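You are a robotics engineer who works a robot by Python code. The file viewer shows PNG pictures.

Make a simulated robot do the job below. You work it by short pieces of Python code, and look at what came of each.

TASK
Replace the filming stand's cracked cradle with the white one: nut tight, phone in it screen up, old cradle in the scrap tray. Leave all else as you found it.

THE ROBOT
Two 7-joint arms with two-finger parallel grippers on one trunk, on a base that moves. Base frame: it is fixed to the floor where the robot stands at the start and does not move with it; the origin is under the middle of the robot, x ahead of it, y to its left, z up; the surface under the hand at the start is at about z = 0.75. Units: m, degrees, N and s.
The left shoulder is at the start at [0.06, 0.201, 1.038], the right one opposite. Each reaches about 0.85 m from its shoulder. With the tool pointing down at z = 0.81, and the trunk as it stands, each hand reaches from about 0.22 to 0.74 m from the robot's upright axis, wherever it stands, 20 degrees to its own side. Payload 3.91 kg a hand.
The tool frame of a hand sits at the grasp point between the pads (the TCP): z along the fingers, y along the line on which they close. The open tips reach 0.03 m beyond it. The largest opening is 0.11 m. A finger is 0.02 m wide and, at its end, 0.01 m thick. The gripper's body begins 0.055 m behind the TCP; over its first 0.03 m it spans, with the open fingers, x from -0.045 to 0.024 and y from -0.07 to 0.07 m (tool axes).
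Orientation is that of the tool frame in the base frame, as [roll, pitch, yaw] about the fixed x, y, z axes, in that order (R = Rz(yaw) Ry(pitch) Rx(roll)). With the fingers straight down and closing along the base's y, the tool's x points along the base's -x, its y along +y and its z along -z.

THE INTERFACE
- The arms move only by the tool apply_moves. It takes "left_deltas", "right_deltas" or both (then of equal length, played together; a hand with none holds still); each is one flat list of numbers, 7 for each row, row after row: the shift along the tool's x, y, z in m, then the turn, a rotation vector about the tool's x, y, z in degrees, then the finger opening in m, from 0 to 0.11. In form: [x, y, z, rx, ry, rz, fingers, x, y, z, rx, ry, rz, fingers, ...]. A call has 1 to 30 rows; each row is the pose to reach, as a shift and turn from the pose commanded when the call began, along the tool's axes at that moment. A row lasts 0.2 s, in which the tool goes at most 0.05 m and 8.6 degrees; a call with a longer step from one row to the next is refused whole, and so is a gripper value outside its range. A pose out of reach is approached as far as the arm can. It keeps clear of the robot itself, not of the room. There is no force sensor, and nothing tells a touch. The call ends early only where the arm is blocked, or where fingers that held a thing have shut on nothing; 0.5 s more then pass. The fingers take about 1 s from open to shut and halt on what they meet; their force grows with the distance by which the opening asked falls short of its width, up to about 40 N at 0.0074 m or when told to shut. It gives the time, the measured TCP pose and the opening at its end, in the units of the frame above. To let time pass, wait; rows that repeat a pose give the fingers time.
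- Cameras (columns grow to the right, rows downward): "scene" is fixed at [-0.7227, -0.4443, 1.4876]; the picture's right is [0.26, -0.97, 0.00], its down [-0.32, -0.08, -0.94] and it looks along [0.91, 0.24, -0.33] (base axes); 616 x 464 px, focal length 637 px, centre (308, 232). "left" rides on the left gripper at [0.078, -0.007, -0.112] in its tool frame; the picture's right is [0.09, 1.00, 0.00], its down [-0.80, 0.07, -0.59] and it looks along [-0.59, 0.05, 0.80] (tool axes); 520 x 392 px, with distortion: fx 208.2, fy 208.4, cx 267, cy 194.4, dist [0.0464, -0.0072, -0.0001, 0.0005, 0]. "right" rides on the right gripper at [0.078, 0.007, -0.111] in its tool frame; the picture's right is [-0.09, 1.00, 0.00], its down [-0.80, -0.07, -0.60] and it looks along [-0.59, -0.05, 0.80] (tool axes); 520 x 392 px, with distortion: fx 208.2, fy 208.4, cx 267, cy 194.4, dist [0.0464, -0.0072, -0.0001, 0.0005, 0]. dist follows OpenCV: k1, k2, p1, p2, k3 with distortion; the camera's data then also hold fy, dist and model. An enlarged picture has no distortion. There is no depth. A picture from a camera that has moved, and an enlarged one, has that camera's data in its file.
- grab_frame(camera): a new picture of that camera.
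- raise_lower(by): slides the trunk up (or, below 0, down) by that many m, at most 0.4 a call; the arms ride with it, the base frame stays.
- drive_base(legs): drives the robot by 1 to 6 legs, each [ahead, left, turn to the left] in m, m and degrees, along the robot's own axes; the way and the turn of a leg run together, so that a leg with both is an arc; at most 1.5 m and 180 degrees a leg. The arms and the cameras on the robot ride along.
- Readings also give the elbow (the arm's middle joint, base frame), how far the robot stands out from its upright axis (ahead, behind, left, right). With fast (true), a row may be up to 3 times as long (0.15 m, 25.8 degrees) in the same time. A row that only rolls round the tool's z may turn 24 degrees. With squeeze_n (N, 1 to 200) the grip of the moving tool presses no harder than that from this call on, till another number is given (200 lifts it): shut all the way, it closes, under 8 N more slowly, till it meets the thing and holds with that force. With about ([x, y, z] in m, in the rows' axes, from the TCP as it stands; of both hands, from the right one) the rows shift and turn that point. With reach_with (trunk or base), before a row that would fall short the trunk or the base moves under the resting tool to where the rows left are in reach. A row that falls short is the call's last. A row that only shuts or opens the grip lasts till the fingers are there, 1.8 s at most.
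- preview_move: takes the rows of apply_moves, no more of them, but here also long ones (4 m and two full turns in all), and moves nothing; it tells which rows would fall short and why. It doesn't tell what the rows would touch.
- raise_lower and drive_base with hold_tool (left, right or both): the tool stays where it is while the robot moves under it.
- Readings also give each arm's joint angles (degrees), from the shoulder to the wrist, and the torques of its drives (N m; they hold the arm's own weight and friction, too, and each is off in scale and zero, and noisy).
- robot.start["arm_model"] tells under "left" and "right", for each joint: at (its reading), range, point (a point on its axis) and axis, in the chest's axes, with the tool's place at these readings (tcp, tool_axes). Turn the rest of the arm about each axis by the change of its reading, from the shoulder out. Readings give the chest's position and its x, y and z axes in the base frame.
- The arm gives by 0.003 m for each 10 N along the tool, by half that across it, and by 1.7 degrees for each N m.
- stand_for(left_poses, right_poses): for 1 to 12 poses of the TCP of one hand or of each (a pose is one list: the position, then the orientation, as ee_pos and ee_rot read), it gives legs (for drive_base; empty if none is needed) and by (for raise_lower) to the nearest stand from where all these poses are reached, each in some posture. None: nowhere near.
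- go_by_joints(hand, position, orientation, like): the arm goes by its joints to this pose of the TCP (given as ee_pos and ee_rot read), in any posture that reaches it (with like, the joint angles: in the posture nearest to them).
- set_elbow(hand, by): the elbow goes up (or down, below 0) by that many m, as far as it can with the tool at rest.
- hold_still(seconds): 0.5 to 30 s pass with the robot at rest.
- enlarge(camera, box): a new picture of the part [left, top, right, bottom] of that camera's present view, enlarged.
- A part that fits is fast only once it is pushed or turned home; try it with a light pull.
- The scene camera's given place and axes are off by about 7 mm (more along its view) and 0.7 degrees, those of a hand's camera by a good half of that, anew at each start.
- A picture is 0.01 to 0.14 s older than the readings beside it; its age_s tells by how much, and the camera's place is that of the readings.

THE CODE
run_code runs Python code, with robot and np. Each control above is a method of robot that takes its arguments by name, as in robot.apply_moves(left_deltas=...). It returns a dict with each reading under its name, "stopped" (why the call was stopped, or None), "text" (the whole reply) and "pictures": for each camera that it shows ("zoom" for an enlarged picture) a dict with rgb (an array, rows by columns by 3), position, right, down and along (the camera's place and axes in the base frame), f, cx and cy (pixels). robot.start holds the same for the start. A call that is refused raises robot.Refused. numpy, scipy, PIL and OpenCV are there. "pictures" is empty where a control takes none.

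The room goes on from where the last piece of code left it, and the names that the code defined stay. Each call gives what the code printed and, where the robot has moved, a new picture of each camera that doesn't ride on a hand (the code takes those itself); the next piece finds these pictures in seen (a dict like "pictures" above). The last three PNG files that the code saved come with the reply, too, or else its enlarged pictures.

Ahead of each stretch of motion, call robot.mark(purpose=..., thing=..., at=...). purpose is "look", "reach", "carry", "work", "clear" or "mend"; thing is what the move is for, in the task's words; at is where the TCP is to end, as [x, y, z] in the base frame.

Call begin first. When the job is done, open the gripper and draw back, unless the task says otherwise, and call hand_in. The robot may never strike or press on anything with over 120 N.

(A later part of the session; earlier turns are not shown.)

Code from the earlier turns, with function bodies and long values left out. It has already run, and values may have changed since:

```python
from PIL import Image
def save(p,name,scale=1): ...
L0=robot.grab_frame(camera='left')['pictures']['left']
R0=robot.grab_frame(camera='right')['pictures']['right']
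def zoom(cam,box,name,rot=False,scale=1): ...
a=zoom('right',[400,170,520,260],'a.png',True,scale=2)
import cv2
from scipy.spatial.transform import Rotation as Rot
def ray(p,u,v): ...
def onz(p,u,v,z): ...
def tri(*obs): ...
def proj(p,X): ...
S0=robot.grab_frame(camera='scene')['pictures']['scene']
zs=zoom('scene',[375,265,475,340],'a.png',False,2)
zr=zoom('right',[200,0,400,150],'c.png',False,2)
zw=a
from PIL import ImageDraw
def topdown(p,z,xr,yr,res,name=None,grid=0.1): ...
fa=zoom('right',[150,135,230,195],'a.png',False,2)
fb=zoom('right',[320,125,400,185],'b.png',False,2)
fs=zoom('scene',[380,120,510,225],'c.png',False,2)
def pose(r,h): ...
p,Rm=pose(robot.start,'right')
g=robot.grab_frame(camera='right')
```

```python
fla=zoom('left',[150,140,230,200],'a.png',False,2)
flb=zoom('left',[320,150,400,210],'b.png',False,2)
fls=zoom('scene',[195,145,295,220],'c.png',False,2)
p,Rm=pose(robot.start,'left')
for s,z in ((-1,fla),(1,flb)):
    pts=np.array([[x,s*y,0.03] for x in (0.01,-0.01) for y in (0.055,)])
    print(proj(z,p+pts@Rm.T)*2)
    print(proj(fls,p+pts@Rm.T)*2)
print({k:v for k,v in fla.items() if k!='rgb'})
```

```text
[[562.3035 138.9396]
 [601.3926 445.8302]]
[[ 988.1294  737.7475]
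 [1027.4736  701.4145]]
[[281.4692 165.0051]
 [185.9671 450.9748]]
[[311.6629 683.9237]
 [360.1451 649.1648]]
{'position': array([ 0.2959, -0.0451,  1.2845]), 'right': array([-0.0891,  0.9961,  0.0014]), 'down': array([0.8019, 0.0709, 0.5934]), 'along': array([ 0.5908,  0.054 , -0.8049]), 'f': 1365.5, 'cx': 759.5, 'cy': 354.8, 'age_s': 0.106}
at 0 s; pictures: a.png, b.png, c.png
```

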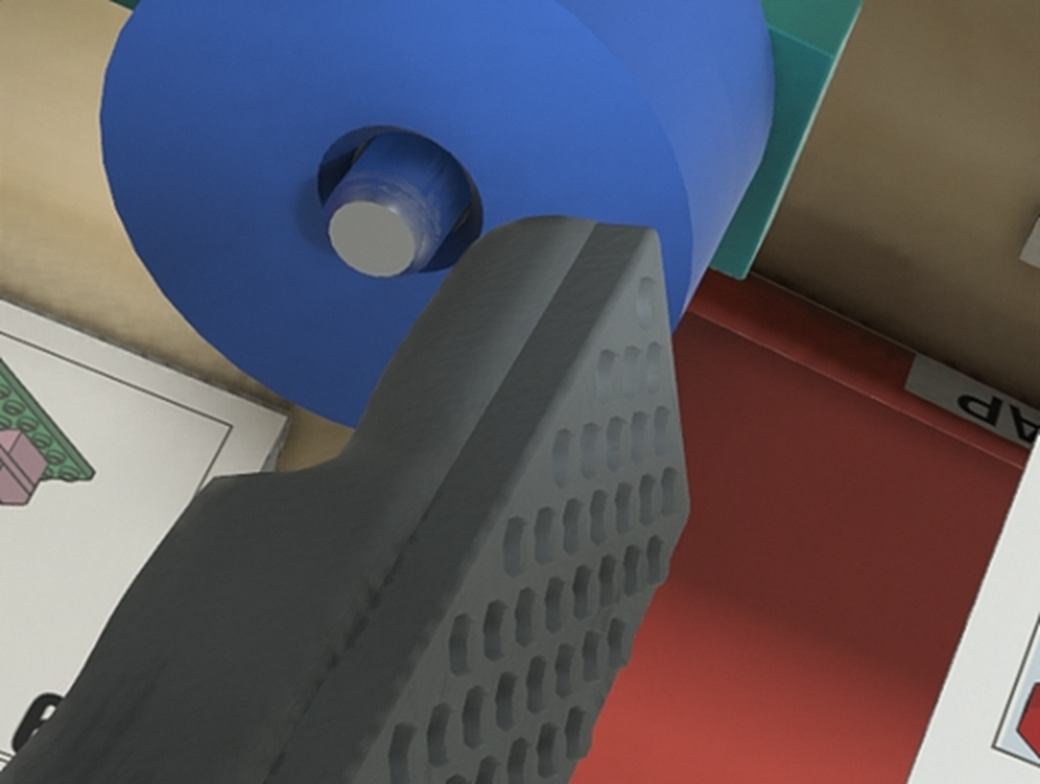

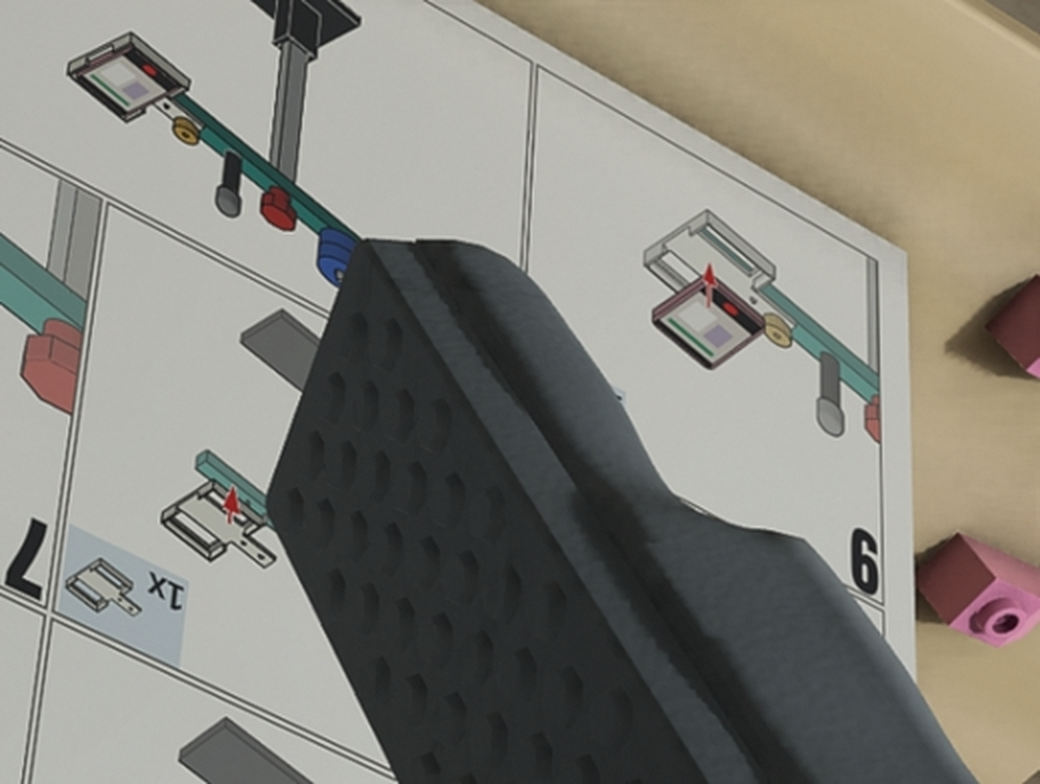

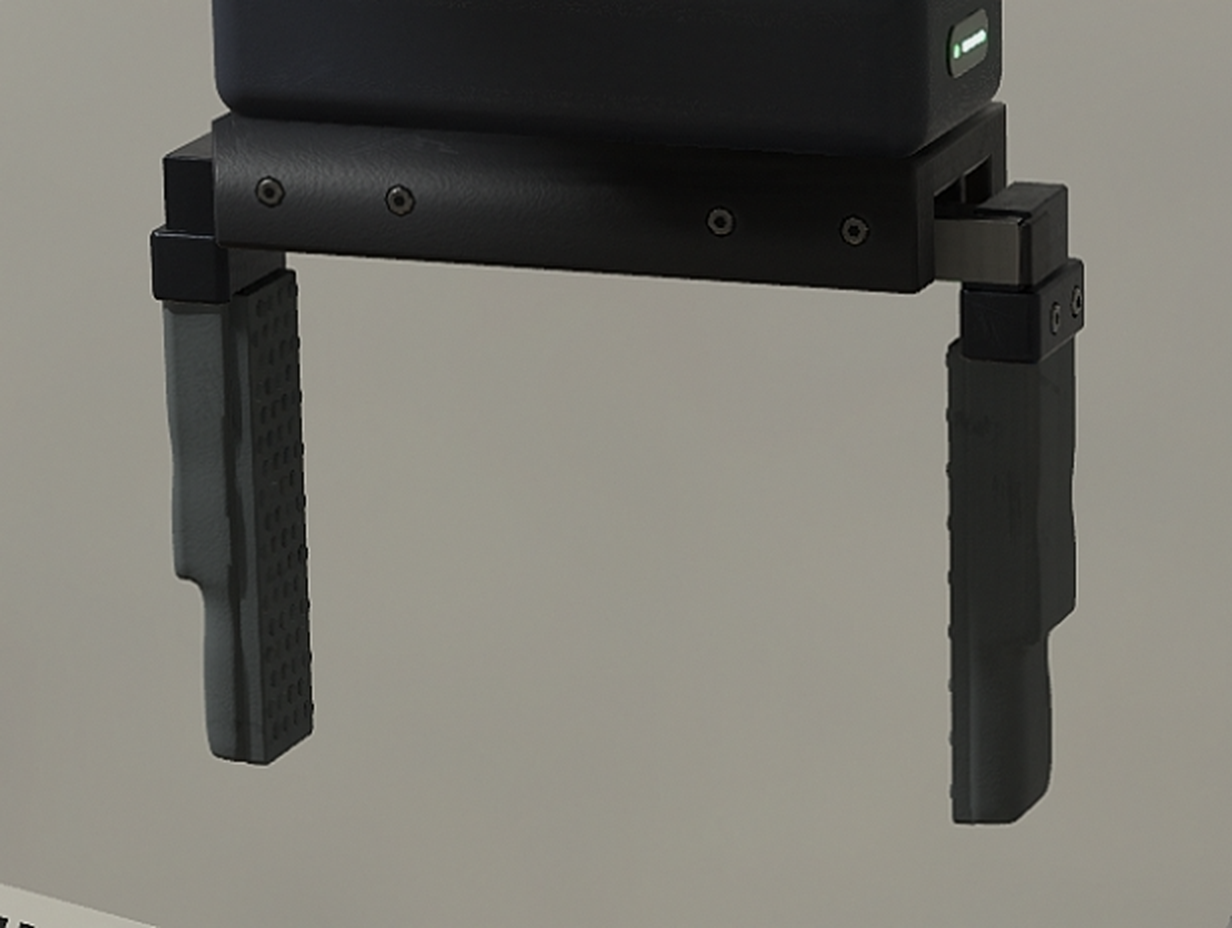

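```python
from scipy.optimize import least_squares
CAL={'scene':np.zeros(6),'left':np.zeros(6),'right':np.zeros(6)}
def corr(p,cam,c=None):
    c=CAL[cam] if c is None else c
    Rc=np.c_[p['right'],p['down'],p['along']]
    q=dict(p);q['position']=np.array(p['position'])+Rc@c[:3]
    R2=Rc@Rot.from_rotvec(c[3:]).as_matrix()
    q['right'],q['down'],q['along']=R2.T
    return q
OBS=[]   # (cam,pic,u,v,name or xyz,sigma in native px)
def add(cam,p,d,s=2,sig=0.25):
    for k,(u,v) in d.items(): OBS.append((cam,p,u/s,v/s,k,sig))
def addk(cam,p,uv,X,s=2,sig=0.5): OBS.append((cam,p,uv[0]/s,uv[1]/s,np.array(X),sig))
F0={'scene':637,'left':208.2,'right':208.2}
PTS={}
def BA(verbose=True,extra=None):
    names=sorted({o[4] for o in OBS if isinstance(o[4],str)})
    names=[n for n in names if sum(1 for o in OBS if isinstance(o[4],str) and o[4]==n)>1]
    X0=[PTS[n] if n in PTS else tri(*[(corr(o[1],o[0]),o[2],o[3]) for o in OBS if isinstance(o[4],str) and o[4]==n])[0] for n in names]
    cams=['scene','left','right']
    obs=[o for o in OBS if not isinstance(o[4],str) or o[4] in names]
    keys=sorted({(o[0],)+tuple(o[1]['position']) for o in obs if o[0]!='scene'})
    nk=len(keys)
    def res(x,show=False):
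        C={c:x[6*i:6*i+6] for i,c in enumerate(cams)}
        N={k:x[18+6*i:24+6*i] for i,k in enumerate(keys)}
        P=dict(zip(names,x[18+6*nk:].reshape(-1,3)))
        r=[];cache={}
        for cam,p,u,v,k,sig in obs:
            own=(not isinstance(k,str)) or cam=='scene'
            ck=(id(p),own)
            if ck not in cache: cache[ck]=corr(p,cam,C[cam]+(0 if own else N[(cam,)+tuple(p['position'])]))
            e=(proj(cache[ck],P[k] if isinstance(k,str) else k)[0]-[u,v])*F0[cam]/p['f']
            if show and np.abs(e/sig).max()>2: print('res',cam,k,e)
            r+=list(e/sig)
        for c in cams:
            s=1 if c=='scene' else 0.55
            r+=list(C[c][:3]/(0.006*s))+list(C[c][3:]/np.radians(0.6*s))
        for k in keys: r+=list(N[k][:3]/0.0003)+list(N[k][3:]/np.radians(0.07))
        if extra: r+=list(extra(P))
        return np.array(r)
    x0=np.r_[np.concatenate([CAL[c] for c in cams]),np.zeros(6*nk),np.ravel(X0)]
    s=least_squares(res,x0,x_scale=0.001,loss='soft_l1',f_scale=2)
    res(s.x,verbose)
    cov=np.linalg.inv(s.jac.T@s.jac);sd=np.sqrt(np.diag(cov))
    for i,c in enumerate(cams):
        CAL[c]=s.x[6*i:6*i+6]
        if verbose: print(c,CAL[c][:3]*1000,np.degrees(CAL[c][3:]),'sd',sd[6*i:6*i+3]*1000)
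    for i,n in enumerate(names):
        PTS[n]=s.x[18+6*nk+3*i:21+6*nk+3*i]
        if verbose: print(n,PTS[n],sd[18+6*nk+3*i:21+6*nk+3*i]*1000)
    print('cost',s.cost,len(s.fun))
def tp(r,h,v):
    p,Rm=pose(r,h);return p+Rm@np.array(v)
st=robot.start
addk('right',fa,(558,319),tp(st,'right',[.01,-.055,.03]));addk('right',fa,(653,597),tp(st,'right',[-.01,-.055,.03]))
addk('right',fb,(311,266),tp(st,'right',[.01,.055,.03]));addk('right',fb,(271,570),tp(st,'right',[-.01,.055,.03]))
addk('left',fla,(658,227),tp(st,'left',[.01,-.055,.03]));addk('left',fla,(690,515),tp(st,'left',[-.01,-.055,.03]))
addk('left',flb,(362,238),tp(st,'left',[.01,.055,.03]));addk('left',flb,(265,510),tp(st,'left',[-.01,.055,.03]))
addk('scene',fs,(855,859),tp(st,'right',[.01,-.055,.03]));addk('scene',fs,(266,811),tp(st,'right',[.01,.055,.03]))
addk('scene',fls,(954,823),tp(st,'left',[.01,-.055,.03]));addk('scene',fls,(267,765),tp(st,'left',[.01,.055,.03]))
add('scene',zs,dict(nut=(214,239),dot=(488,537),pft=(608,326),pfi=(710,356),pni=(588,440),pnt=(486,409),wfi=(740,364),wfo=(880,405),wno=(737,509),wni=(593,466),gft=(657,280),gfo=(950,363),gno=(930,379),gnt=(637,296),bt=(350,452),bo=(720,566),pin=(364,368)))
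add('right',zr,dict(nut=(646,493),dot=(427,122),pft=(404,520),pfi=(341,498),pni=(390,330),pnt=(457,355),wfi=(322,491),wfo=(234,461),wno=(283,248),wni=(380,285),gft=(386,599),gfo=(210,541),gno=(217,511),gnt=(394,571),bt=(531,244),bo=(275,140),pin=(537,446),base1=(916,339)))
add('left',fla,dict(bluepin=(372,238)))
BA()
zl=zoom('left',[0,0,280,200],'a.png',False,2)
zr2=zoom('right',[350,50,510,210],'b.png',False,2)
zs2=zoom('scene',[300,240,480,445],'c.png',False,2)
```

```text
scene [ 2.3956 -2.502   0.3707] [ 0.4996  0.2002 -0.1976] sd [4.3413 5.5052 2.6433]
left [-4.63   -4.0697 -1.0296] [ 0.035  -0.1604  0.1849] sd [1.0618 0.9315 0.5781]
right [-1.2551  0.9165  1.6774] [-0.0781  0.0994  0.4994] sd [0.834  0.9077 0.5455]
bo [ 0.2593 -0.406   1.0272] [1.0005 0.59   1.0271]
bt [ 0.2819 -0.3537  1.0274] [1.0247 0.5926 1.0091]
dot [ 0.2593 -0.3749  1.0275] [1.0022 0.5893 1.0076]
gfo [ 0.3351 -0.4326  1.0271] [1.1438 0.6174 1.1812]
gft [ 0.3531 -0.3902  1.0274] [1.2281 0.6001 1.2059]
gno [ 0.3284 -0.4298  1.0272] [1.1183 0.6186 1.1591]
gnt [ 0.3464 -0.3877  1.0274] [1.1946 0.5914 1.1786]
nut [ 0.3324 -0.3278  1.0354] [1.1244 0.6184 1.0473]
pfi [ 0.3283 -0.3994  1.0272] [1.1166 0.5822 1.132 ]
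pft [ 0.3347 -0.3845  1.0273] [1.1435 0.583  1.1368]
pin [ 0.3223 -0.3514  1.0221] [1.1407 0.6111 1.0947]
pni [ 0.2947 -0.3851  1.0273] [1.0295 0.5737 1.0456]
pnt [ 0.301  -0.3704  1.0275] [1.0452 0.577  1.0437]
wfi [ 0.3263 -0.4038  1.0273] [1.108  0.5826 1.1295]
wfo [ 0.3178 -0.4238  1.0271] [1.0825 0.5954 1.125 ]
wni [ 0.2861 -0.3866  1.0274] [1.016  0.5741 1.0346]
wno [ 0.2775 -0.4068  1.0273] [1.006  0.5805 1.0401]
cost 10.715775609165885 122
at 0 s; pictures: a.png, b.png, c.png
```

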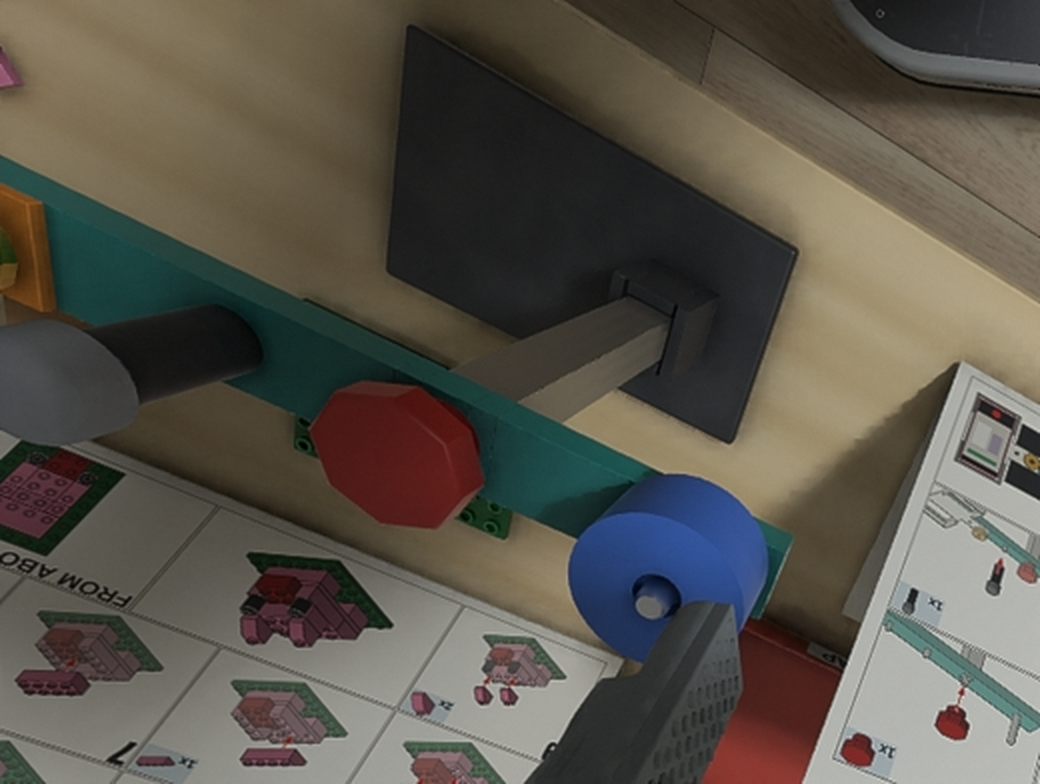

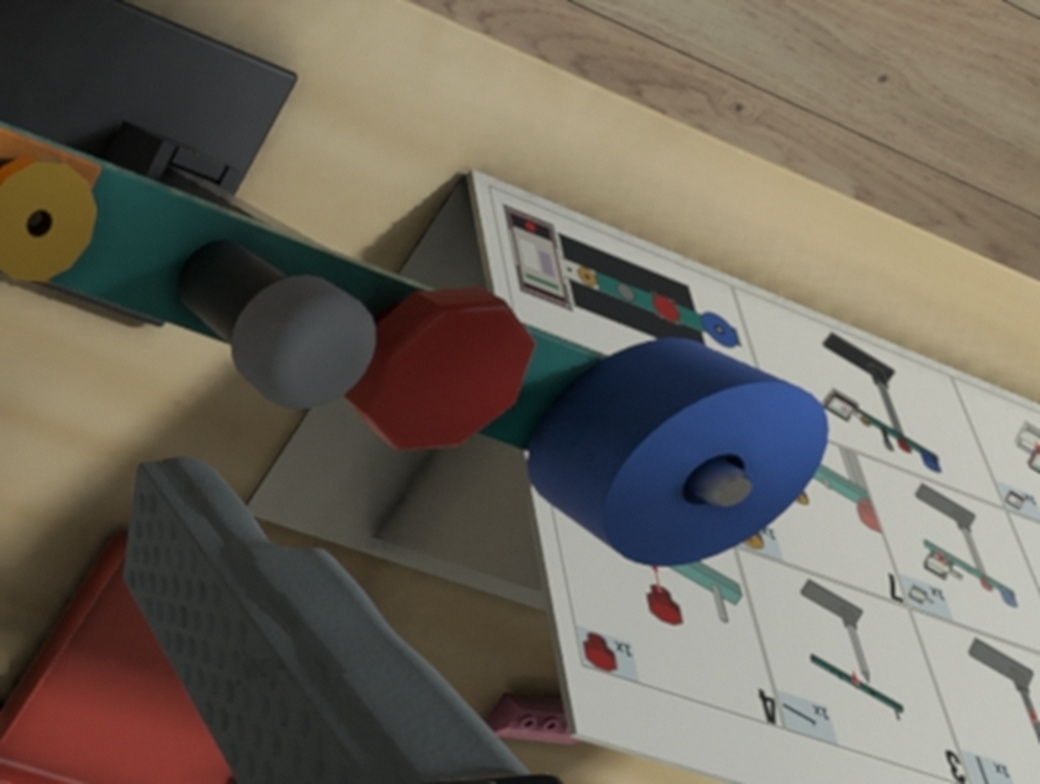

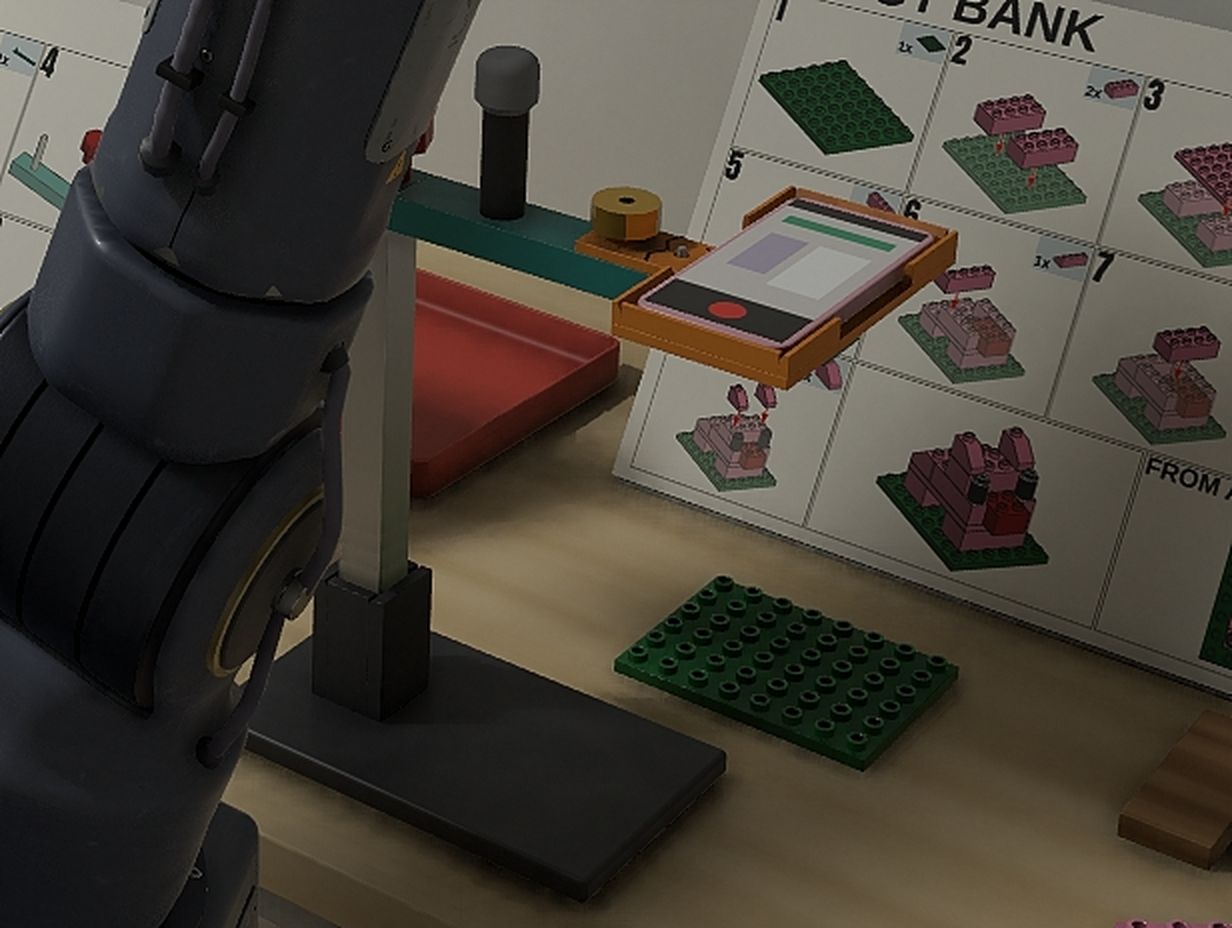

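```python
add('left',zl,dict(base1=(797,251),base2=(408,27),base3=(387,270),sheet1=(962,362),pig5=(605,660),tabn=(42,203),tabf=(50,310)),sig=0.4)
add('right',zr2,dict(bluepin=(733,490),sheet1=(472,170)),sig=0.4)
add('right',zr,dict(tabn=(711,436),cnt=(637,65),cft=(404,710),cfo=(135,627)),sig=0.4)
add('scene',zs2,dict(base2=(585,884),base3=(725,751),pig5=(631,467)),sig=0.4)
add('scene',zs,dict(tabn=(75,349),cnt=(174,514),cft=(665,198),cfo=(1116,324)),sig=0.4)
zs3=zoom('scene',[380,330,616,464],'b.png',False,2)
add('scene',zs3,dict(pigr=(982,616),ab1=(853,561),ab2=(725,519),ab3=(901,393)),sig=0.4)
add('right',fa,dict(pigr=(268,48),ab1=(501,129),ab2=(743,198)),sig=0.3)
BA()
ang=np.degrees(np.arctan2(*( (PTS['wfi']-PTS['wni']+PTS['wfo']-PTS['wno']+PTS['pft']-PTS['pnt'])[[1,0]])));print(ang)
d=PTS['bluepin']-PTS['pin'];print(np.degrees(np.arctan2(d[1],d[0]))-90)
A=np.radians(-23.1);nv=np.array([np.cos(A),np.sin(A),0]);tv=np.array([-np.sin(A),np.cos(A),0]);zv=np.array([0,0,1.])
TB=np.c_[nv,tv,zv]
def T(X): return np.array(X)@TB
def W(n,t,z): return TB@np.array([n,t,z])
for k in ['nut','pin','tabn','cnt','cft','cfo','bt','bo','dot','base1','base2','base3','bluepin','sheet1','pig5','pigr']: print(k,T(PTS[k]))
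def onpl(p,u,v,nrm,c):
    o,d=ray(p,u,v);return o+d*(c-o@nrm)/(d@nrm)
zsc=corr(zs,'scene');zrc=corr(zr,'right')
n0=T(PTS['cnt'])[0]
for nm,uv in dict(cnt_top=(174,514),floor_top=(173,574),bottom=(172,605),o_top=(654,661),o_floor=(652,724),o_bot=(651,757)).items(): print(nm,T(onpl(zsc,uv[0]/2,uv[1]/2,nv,n0)))
print('tab bottom',T(onpl(zsc,75/2,379/2,nv,T(PTS['tabn'])[0])))
zt=PTS['nut'][2]
for uv in [(212,278),(119,238),(311,243)]: print('nut corner',T(onz(zsc,uv[0]/2,uv[1]/2,zt))-T(PTS['nut']))
c=onz(zsc,106,139,zt);print('nut lower',T(onpl(zsc,106,346/2,nv,c@nv)))
z2c=corr(zs2,'scene')
for uv in [(507,54),(474,80),(541,80),(503,210)]: print('mic',T(onpl(z2c,uv[0]/2,uv[1]/2,nv,T(PTS['nut'])[0])))
def tdT(p,z,nr,tr,res,name=None,grid=0.01):
    q=dict(p)
    for k in ('position','right','down','along'): q[k]=T(p[k])
    return topdown(q,z,nr,tr,res,name,grid)
tdT(zrc,PTS['dot'][2],(0.35,0.52),(-0.29,-0.10),0.0002,'a.png',0.02)
```

```text
res scene tabn [-0.4785  1.0583]
scene [ 1.5907 -0.9755 -0.1783] [ 0.5597  0.2359 -0.1963] sd [3.6775 4.7362 2.516 ]
left [-4.5968 -3.4719 -1.2288] [ 0.2318 -0.1766  0.1615] sd [0.6784 0.7177 0.5631]
right [-0.7249  0.7284  1.5581] [-0.1637 -0.0706  0.5578] sd [0.657  0.6894 0.5426]
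ab1 [ 0.4816 -0.6269  0.766 ] [2.9504 1.7953 3.0942]
ab2 [ 0.5027 -0.5807  0.7642] [3.0843 1.6916 3.2111]
base1 [ 0.345  -0.1516  0.7623] [1.7529 1.2345 2.842 ]
base2 [ 0.2671 -0.3327  0.7629] [1.9115 1.0622 2.0921]
base3 [ 0.3729 -0.3778  0.7644] [2.1704 1.1378 2.3434]
bluepin [ 0.4133 -0.1445  1.0572] [0.8464 0.6435 1.0083]
bo [ 0.2596 -0.4059  1.0265] [0.7639 0.5193 0.9252]
bt [ 0.2823 -0.3536  1.0267] [0.7373 0.5128 0.9005]
cfo [ 0.3542 -0.4554  1.0272] [1.1059 0.7131 1.2964]
cft [ 0.3833 -0.3882  1.0274] [1.2185 0.7055 1.3665]
cnt [ 0.2549 -0.3327  1.0272] [0.7656 0.6044 1.0562]
dot [ 0.2597 -0.3748  1.0268] [0.739  0.51   0.9072]
gfo [ 0.3355 -0.4327  1.0265] [0.8933 0.5685 1.0293]
gft [ 0.3537 -0.3903  1.0267] [0.9107 0.5602 1.0338]
gno [ 0.3288 -0.43    1.0266] [0.872  0.5665 1.0134]
gnt [ 0.347  -0.3878  1.0267] [0.8847 0.5477 1.0147]
nut [ 0.3331 -0.3277  1.0347] [0.7873 0.5463 0.9158]
pfi [ 0.3288 -0.3994  1.0265] [0.841  0.5341 0.9871]
pft [ 0.3353 -0.3845  1.0267] [0.8457 0.5345 0.9861]
pig5 [ 0.6157 -0.3052  0.7646] [3.5835 1.4436 3.3384]
pigr [ 0.4609 -0.6717  0.7621] [2.8829 1.9258 3.0456]
pin [ 0.323  -0.3513  1.0214] [0.8122 0.5434 0.9505]
pni [ 0.2952 -0.385   1.0266] [0.7663 0.5126 0.9292]
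pnt [ 0.3015 -0.3703  1.0268] [0.7646 0.5131 0.9241]
sheet1 [ 0.3939 -0.0575  0.759 ] [1.9723 1.4783 3.5664]
tabn [ 0.326  -0.3082  1.016 ] [0.8989 0.6675 1.0865]
wfi [ 0.3268 -0.4038  1.0267] [0.8392 0.5348 0.9867]
wfo [ 0.3182 -0.4239  1.0265] [0.8401 0.5461 0.989 ]
wni [ 0.2866 -0.3865  1.0267] [0.7581 0.5102 0.9232]
wno [ 0.2779 -0.4068  1.0267] [0.7687 0.5182 0.9316]
cost 17.776935832872798 176
-23.05184620976899
-23.592827945341384
nut [ 0.4349 -0.1707  1.0347]
pin [ 0.4349 -0.1965  1.0214]
tabn [ 0.4208 -0.1556  1.016 ]
cnt [ 0.365  -0.206   1.0272]
cft [ 0.5049 -0.2067  1.0274]
cfo [ 0.5045 -0.2799  1.0272]
bt [ 0.3984 -0.2145  1.0267]
bo [ 0.398  -0.2715  1.0265]
dot [ 0.3859 -0.2428  1.0268]
base1 [ 0.3768 -0.0041  0.7623]
base2 [ 0.3762 -0.2012  0.7629]
base3 [ 0.4912 -0.2012  0.7644]
bluepin [0.4368 0.0292 1.0572]
sheet1 [0.3848 0.1017 0.759 ]
pig5 [ 0.6861 -0.0392  0.7646]
pigr [ 0.6875 -0.437   0.7621]
cnt_top [ 0.365  -0.206   1.0272]
floor_top [ 0.365  -0.2063  1.0183]
bottom [ 0.365  -0.2064  1.0137]
o_top [ 0.365  -0.2788  1.0275]
o_floor [ 0.365  -0.2791  1.0184]
o_bot [ 0.365  -0.2793  1.0137]
tab bottom [ 0.4208 -0.1566  1.0136]
nut corner [-0.0123 -0.0067  0.    ]
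nut corner [-0.0082  0.0113  0.    ]
nut corner [ 0.0075 -0.0115  0.    ]
nut lower [ 0.4226 -0.1781  1.0242]
mic [ 0.4349 -0.1124  1.0829]
mic [ 0.4349 -0.0971  1.0681]
mic [ 0.4349 -0.1288  1.0756]
mic [ 0.4349 -0.1132  1.015 ]
at 0 s; pictures: b.png, a.png
```

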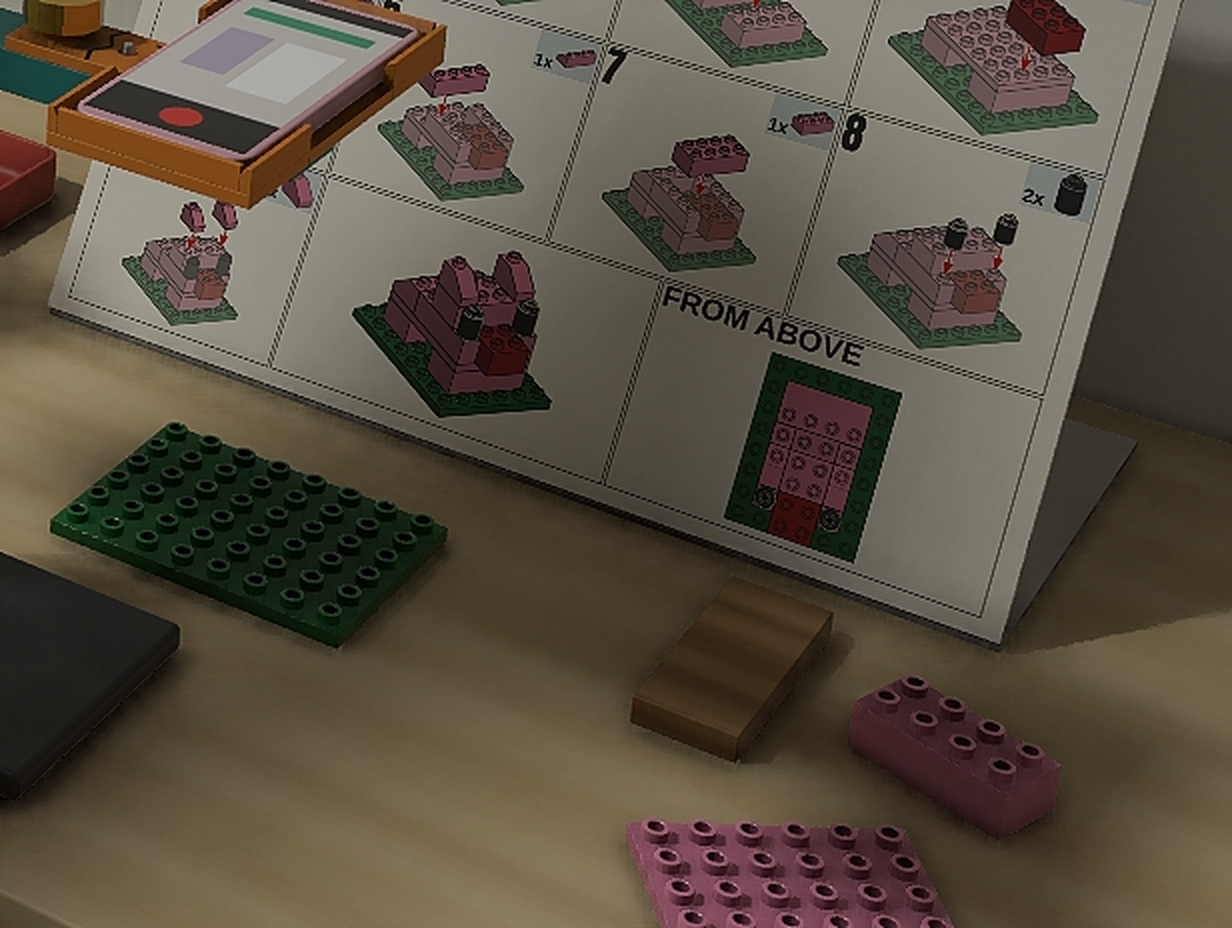

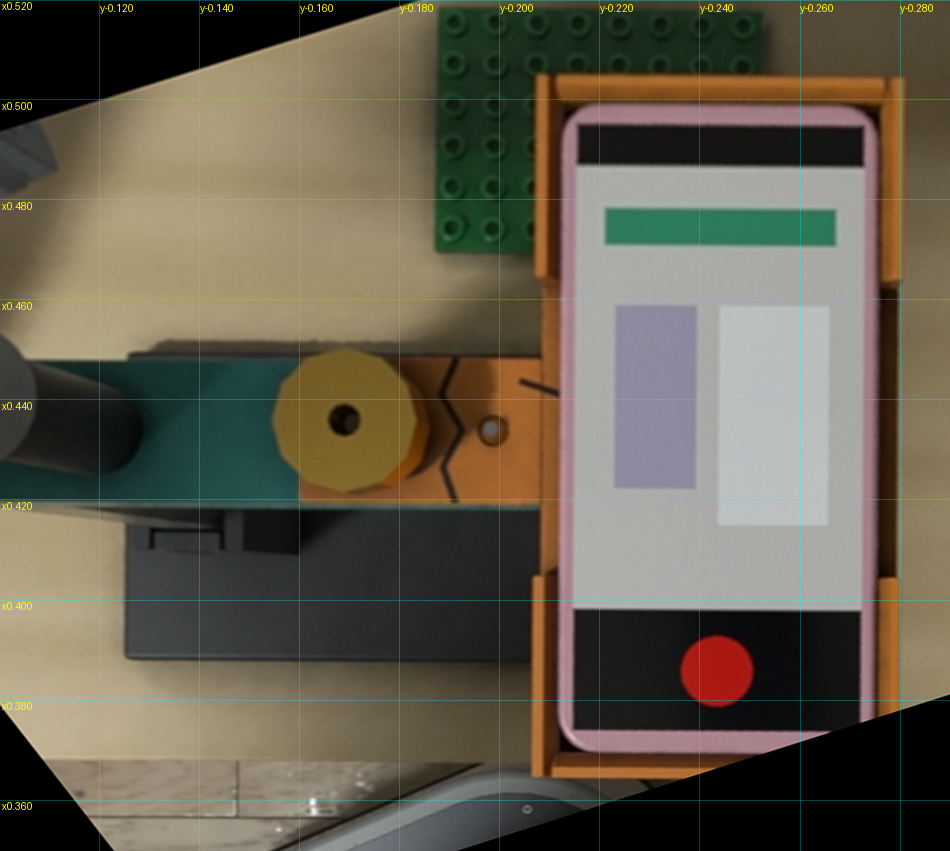

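```python
from scipy.ndimage import gaussian_filter1d
LAST=robot.start
def Rdown(yaw): return Rot.from_euler('xyz',[180,0,180+yaw],degrees=True).as_matrix()
def yawof(Rm): return np.degrees(np.arctan2(-Rm[1,0],-Rm[0,0]))
GW={'left':0.11,'right':0.11}
def mkrows(h,wps,v=0.04,w=8.0,n=None,smooth=0.06,base=None):
    """wps: (pos, yaw change from present [deg, cumulative], width); tool ends upright"""
    p0,R0_=base if base is not None else pose(LAST,h)
    y0=yawof(R0_);tilt=Rot.from_matrix(R0_@Rdown(y0).T).as_rotvec()
    K=np.array([np.r_[p0,0,GW[h]]]+[np.r_[p,y,g] for p,y,g in wps])
    d=np.diff(K,axis=0)
    seg=np.maximum(np.maximum(np.linalg.norm(d[:,:3],axis=1)/v,np.abs(d[:,3])/w),1e-3)
    s=np.r_[0,np.cumsum(seg)];M=400
    ss=np.linspace(0,s[-1],M);Q=np.array([np.interp(ss,s,K[:,i]) for i in range(5)]).T
    if len(wps)>1 and smooth:
        ext=np.r_[2*Q[0]-Q[:0:-1],Q,2*Q[-1]-Q[-2::-1]]
        Q=gaussian_filter1d(ext,min(smooth*M,0.7*M/s[-1]),axis=0)[M-1:2*M-1]
    if n is None: n=int(np.ceil(s[-1]))+2
    sp=np.ones(n)
    if n>=4: sp[0]=sp[-1]=0.3;sp[1]=sp[-2]=0.7
    elif n==3: sp[0]=sp[-1]=0.5
    u=np.cumsum(sp)/sp.sum();rows=[]
    for a in u:
        q=np.array([np.interp(a*s[-1],ss,Q[:,i]) for i in range(5)])
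        Rm=Rot.from_rotvec(tilt*(1-a)).as_matrix()@Rdown(y0+q[3])
        rows.append(np.r_[R0_.T@(q[:3]-p0),Rot.from_matrix(R0_.T@Rm).as_rotvec(degrees=True),np.clip(q[4],0,0.11)])
    return np.array(rows)
def dyaw(h,yaw): return (yaw-yawof(pose(LAST,h)[1])+180)%360-180
def show(r=None,hands=('left','right')):
    r=r or LAST
    print('t',r['clock'],'stopped',r['stopped'],'base',r['robot x, y, heading'],'trunk',r['trunk travel left (down, up)'])
    for h in hands:
        print(h,'T',T(r[h+'_ee_pos']),'rot',r[h+'_ee_rot'],'w',r[h+'_gripper_width'],'\n  q',r[h+'_joint angles'],'tau',r[h+'_joint torques'],'elbowT',T(r[h+'_elbow']))
def flat(a): return [float(x) for x in np.ravel(a)]
def go(left=None,right=None,quiet=False,**kw):
    global LAST
    a={}
    for h,x in (('left',left),('right',right)):
        if x is not None: a[h+'_deltas']=flat(x)
    LAST=robot.apply_moves(**a,**kw)
    for k in a: GW[k[:-7]]=a[k][-1]
    if not quiet or LAST['stopped']: show(hands=[k[:-7] for k in a])
    return LAST
def prev(left=None,right=None):
    a={h+'_deltas':flat(x) for h,x in (('left',left),('right',right)) if x is not None}
    print(robot.preview_move(**a)['text'])
YAW=-23.45
rows=mkrows('right',[(W(0.4345,-0.2435,1.08),dyaw('right',YAW),0.069)],v=0.035)
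prev(right=rows)
robot.mark(purpose='reach',thing='phone',at=flat(W(0.4345,-0.2435,1.05)))
r=go(right=rows);print(r['text'])
P1=LAST
R1=robot.grab_frame(camera='right')['pictures']['right'];save(R1,'a.png',2)
r1=zoom('right',[170,70,400,243],'b.png',False,2)
s1=zoom('scene',[375,255,475,330],'c.png',False,2)
```

```text
every row is in reach
t 2.4 stopped None base [-0.0002, -0.0006, 0.1] trunk [-0.482, 0.108]
right T [ 0.4352 -0.2426  1.0814] rot [-180.0, -0.1, 156.6] w 0.0692 
  q [19.8, -8.4, -1.2, 104.7, -19.3, 77.0, 5.7] tau [-1.95, -5.73, 2.14, -5.96, 0.0, 0.11, 0.03] elbowT [ 0.1286 -0.2713  1.3595]
clock: 2.4
left_ee_pos: [0.3754, -0.0378, 1.1729]
left_ee_rot: [179.9, -0.1, -180.0]
left_gripper_width: 0.1097
left_joint angles: [-46.7, 27.8, 1.0, 73.3, -13.9, 93.9, 48.5]
left_joint torques: [-2.3, -13.1, 1.81, -5.17, 0.23, 0.03, -0.15]
left_elbow: [0.1693, 0.1932, 1.3572]
right_ee_pos: [0.3051, -0.3939, 1.0814]
right_ee_rot: [-180.0, -0.1, 156.6]
right_gripper_width: 0.0692
right_joint angles: [19.8, -8.4, -1.2, 104.7, -19.3, 77.0, 5.7]
right_joint torques: [-1.95, -5.73, 2.14, -5.96, 0.0, 0.11, 0.03]
right_elbow: [0.0119, -0.3, 1.3595]
right joints allow a turn about the tool's z of: [170.0, -180.0]
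trunk travel left (down, up): [-0.482, 0.108]
robot x, y, heading: [-0.0002, -0.0006, 0.1]
stands out: [0.428, 0.287, 0.298, 0.455]
chest position: [0.0008, -0.0011, 1.0383]
chest axes: [[1.0, 0.0, -0.0011], [0.0, 1.0, 0.0009], [0.0011, -0.0009, 1.0]]
at 2 s; pictures: scene, a.png, b.png, c.png
```

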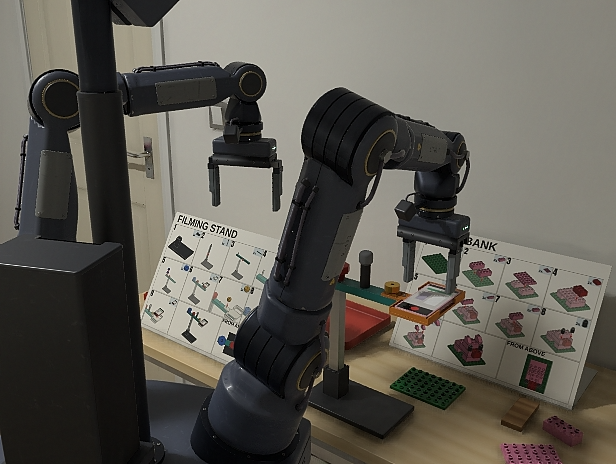

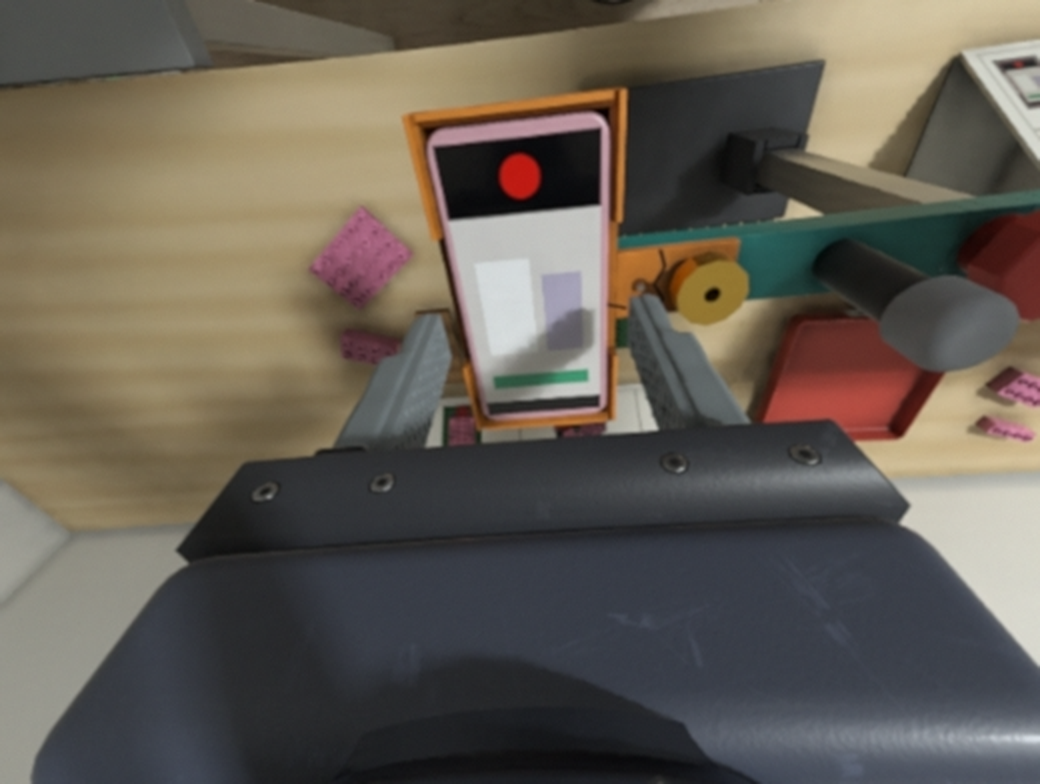

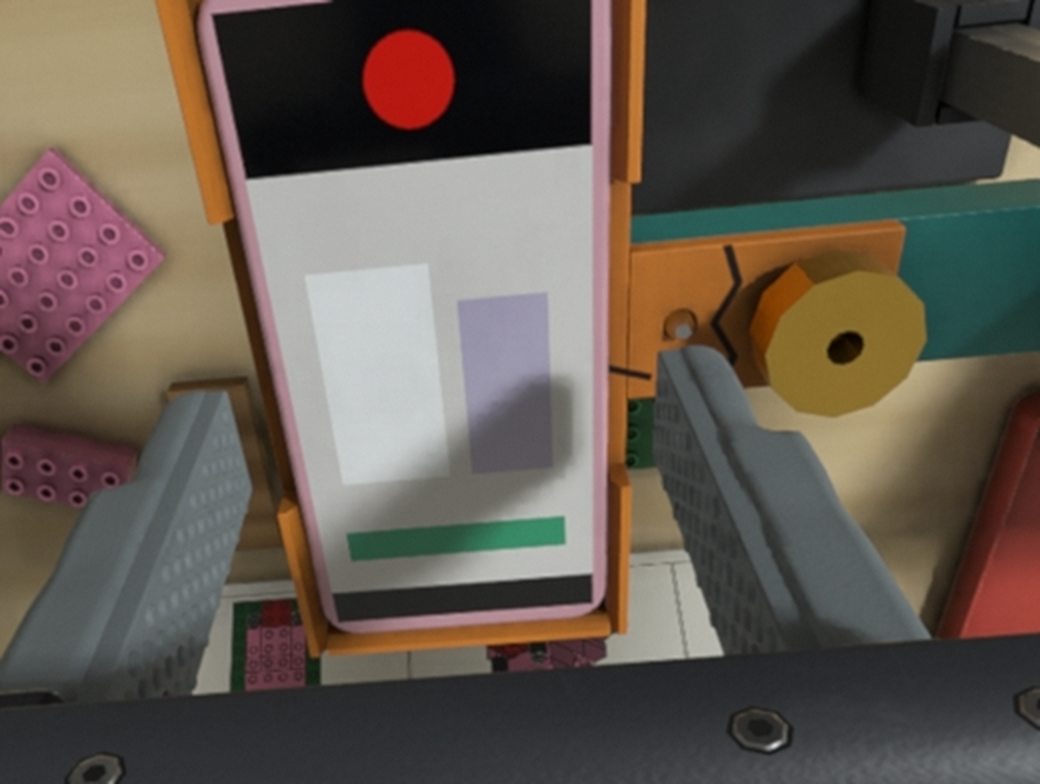

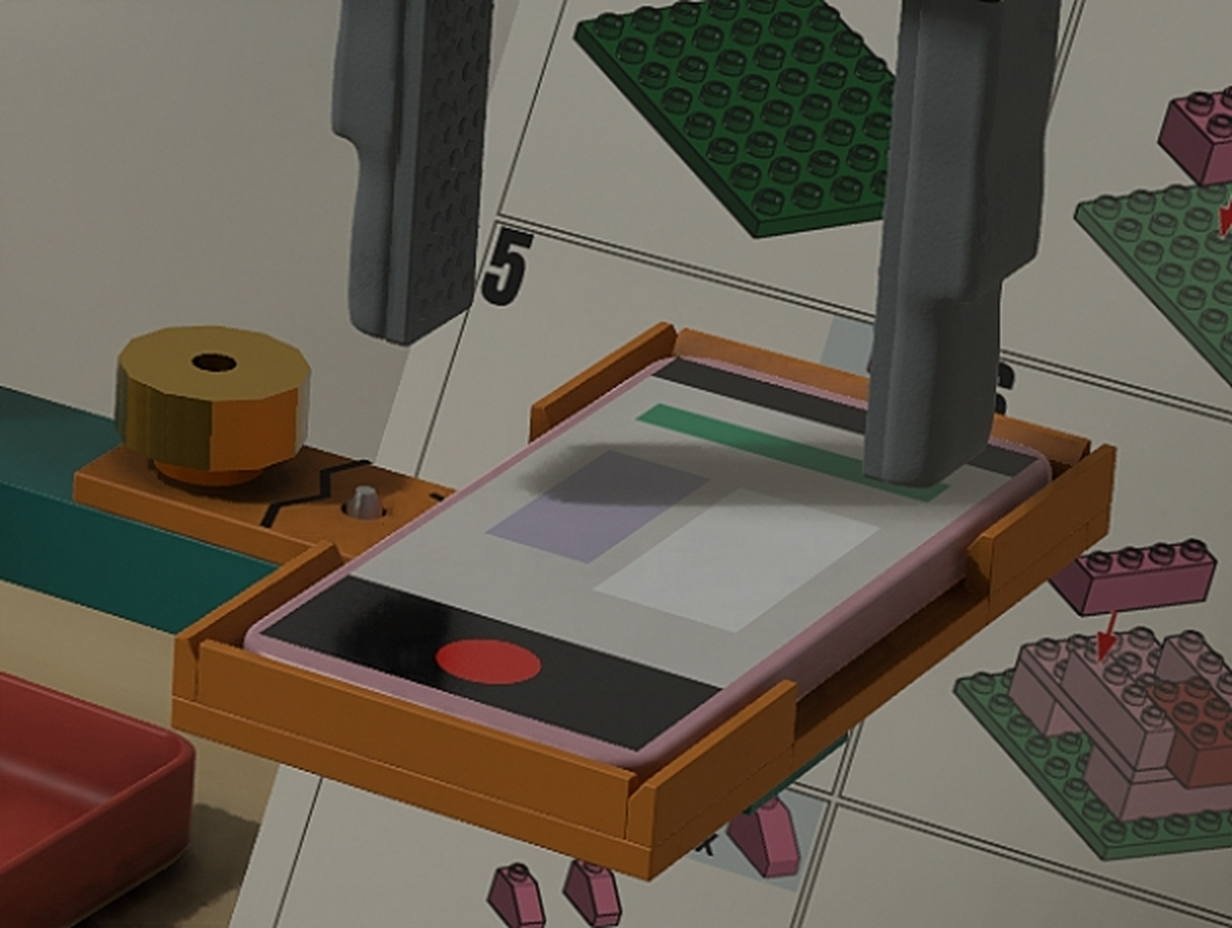

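```python
add('right',r1,dict(nut=(845,346),dot=(408,80),pft=(552,467),pfi=(472,473),pni=(458,300),pnt=(547,292),wfi=(448,477),wfo=(342,484),wno=(305,275),wni=(428,263),gft=(565,543),gfo=(352,561),gno=(348,534),gnt=(565,516),bt=(591,144),bo=(246,179),pin=(683,331),cft=(628,632),cfo=(309,657)))
hw=0.0692/2
addk('right',r1,(227,391),tp(P1,'right',[.01,-hw,.03]));addk('right',r1,(659,351),tp(P1,'right',[.01,hw,.03]))
addk('scene',s1,(864,474),tp(P1,'right',[.01,-hw,.03]),sig=0.3);addk('scene',s1,(406,345),tp(P1,'right',[.01,hw,.03]),sig=0.3)
add('right',R1,dict(base1=(824,61),sheet1=(962,53),cnt=(627,88)),sig=0.6)
OBS[:]=[o for o in OBS if not(isinstance(o[4],str) and o[4]=='tabn')]
BA()
for k in ['nut','pin','cnt','cft','cfo','bt','bo','dot','base1','base2','base3','bluepin','sheet1','pig5','pigr']: print(k,T(PTS[k]))
tdT(corr(r1,'right'),PTS['dot'][2],(0.35,0.52),(-0.29,-0.10),0.0002,'a.png',0.02)
tdT(corr(R1,'right'),0.753,(0.25,1.0),(-0.9,0.4),0.0012,'b.png',0.1)
z2c=corr(zs2,'scene')
print(T(onpl(z2c,585/2,900/2,nv,T(PTS['base2'])[0])))
r1b=zoom('right',[130,90,250,200],'c.png',False,2)
```

```text
scene [ 3.055  -2.0865  1.3213] [ 0.5268  0.1927 -0.2695] sd [3.4103 4.419  2.0742]
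left [-4.2952 -3.9868 -1.0233] [ 0.0775 -0.2678  0.1747] sd [0.7207 0.5996 0.5628]
right [-0.601   0.375   1.7922] [-0.2166 -0.1114  0.5188] sd [0.567  0.4678 0.4436]
ab1 [ 0.4815 -0.627   0.7676] [2.0375 1.5401 2.4975]
ab2 [ 0.5026 -0.5809  0.7658] [2.1465 1.4642 2.6265]
base1 [ 0.3459 -0.1519  0.7612] [1.302  1.0825 2.5924]
base2 [ 0.2681 -0.3329  0.7632] [1.6502 0.8765 1.7948]
base3 [ 0.3737 -0.3781  0.7649] [1.9833 0.9967 2.1152]
bluepin [ 0.4136 -0.1447  1.0566] [0.804  0.5932 0.8985]
bo [ 0.2598 -0.4063  1.0276] [0.4446 0.3426 0.6027]
bt [ 0.2825 -0.354   1.0276] [0.4578 0.3124 0.6317]
cfo [ 0.3537 -0.4558  1.0286] [0.7538 0.5481 0.8681]
cft [ 0.383  -0.3885  1.0281] [0.9381 0.4347 1.0088]
cnt [ 0.2551 -0.3333  1.028 ] [0.4938 0.4079 0.8591]
dot [ 0.2599 -0.3753  1.0278] [0.4349 0.3194 0.6206]
gfo [ 0.3355 -0.4329  1.0276] [0.5801 0.3945 0.6604]
gft [ 0.3535 -0.3907  1.0278] [0.6203 0.3657 0.7025]
gno [ 0.329  -0.4301  1.0276] [0.5767 0.3937 0.6584]
gnt [ 0.347  -0.388   1.0277] [0.6    0.3604 0.6907]
nut [ 0.3329 -0.3283  1.0355] [0.5613 0.355  0.6706]
pfi [ 0.3286 -0.3999  1.0276] [0.5494 0.3491 0.6557]
pft [ 0.335  -0.3851  1.0278] [0.5637 0.3443 0.6693]
pig5 [ 0.6162 -0.3056  0.7652] [3.3927 1.3721 3.2012]
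pigr [ 0.4609 -0.6717  0.7638] [1.9842 1.6425 2.4299]
pin [ 0.323  -0.3519  1.0224] [0.5376 0.3378 0.6717]
pni [ 0.2953 -0.3854  1.0276] [0.4737 0.3179 0.6213]
pnt [ 0.3015 -0.3708  1.0278] [0.483  0.3127 0.6317]
sheet1 [ 0.3949 -0.0579  0.7587] [1.6116 1.3815 3.0099]
wfi [ 0.3267 -0.4044  1.028 ] [0.5452 0.3553 0.6663]
wfo [ 0.3181 -0.4243  1.0276] [0.5331 0.3705 0.6323]
wni [ 0.2867 -0.3869  1.0277] [0.4619 0.3185 0.616 ]
wno [ 0.2781 -0.407   1.0276] [0.4601 0.3399 0.6045]
cost 23.2975096188445 228
nut [ 0.435  -0.1713  1.0355]
pin [ 0.4351 -0.197   1.0224]
cnt [ 0.3654 -0.2065  1.028 ]
cft [ 0.5047 -0.207   1.0281]
cfo [ 0.5042 -0.2804  1.0286]
bt [ 0.3988 -0.2148  1.0276]
bo [ 0.3984 -0.2718  1.0276]
dot [ 0.3863 -0.2432  1.0278]
base1 [ 0.3777 -0.0041  0.7612]
base2 [ 0.3772 -0.201   0.7632]
base3 [ 0.492  -0.2012  0.7649]
bluepin [0.4372 0.0292 1.0566]
sheet1 [0.386  0.1017 0.7587]
pig5 [ 0.6867 -0.0393  0.7652]
pigr [ 0.6875 -0.437   0.7638]
[ 0.3772 -0.2013  0.7557]
at 2 s; pictures: a.png, b.png, c.png
```

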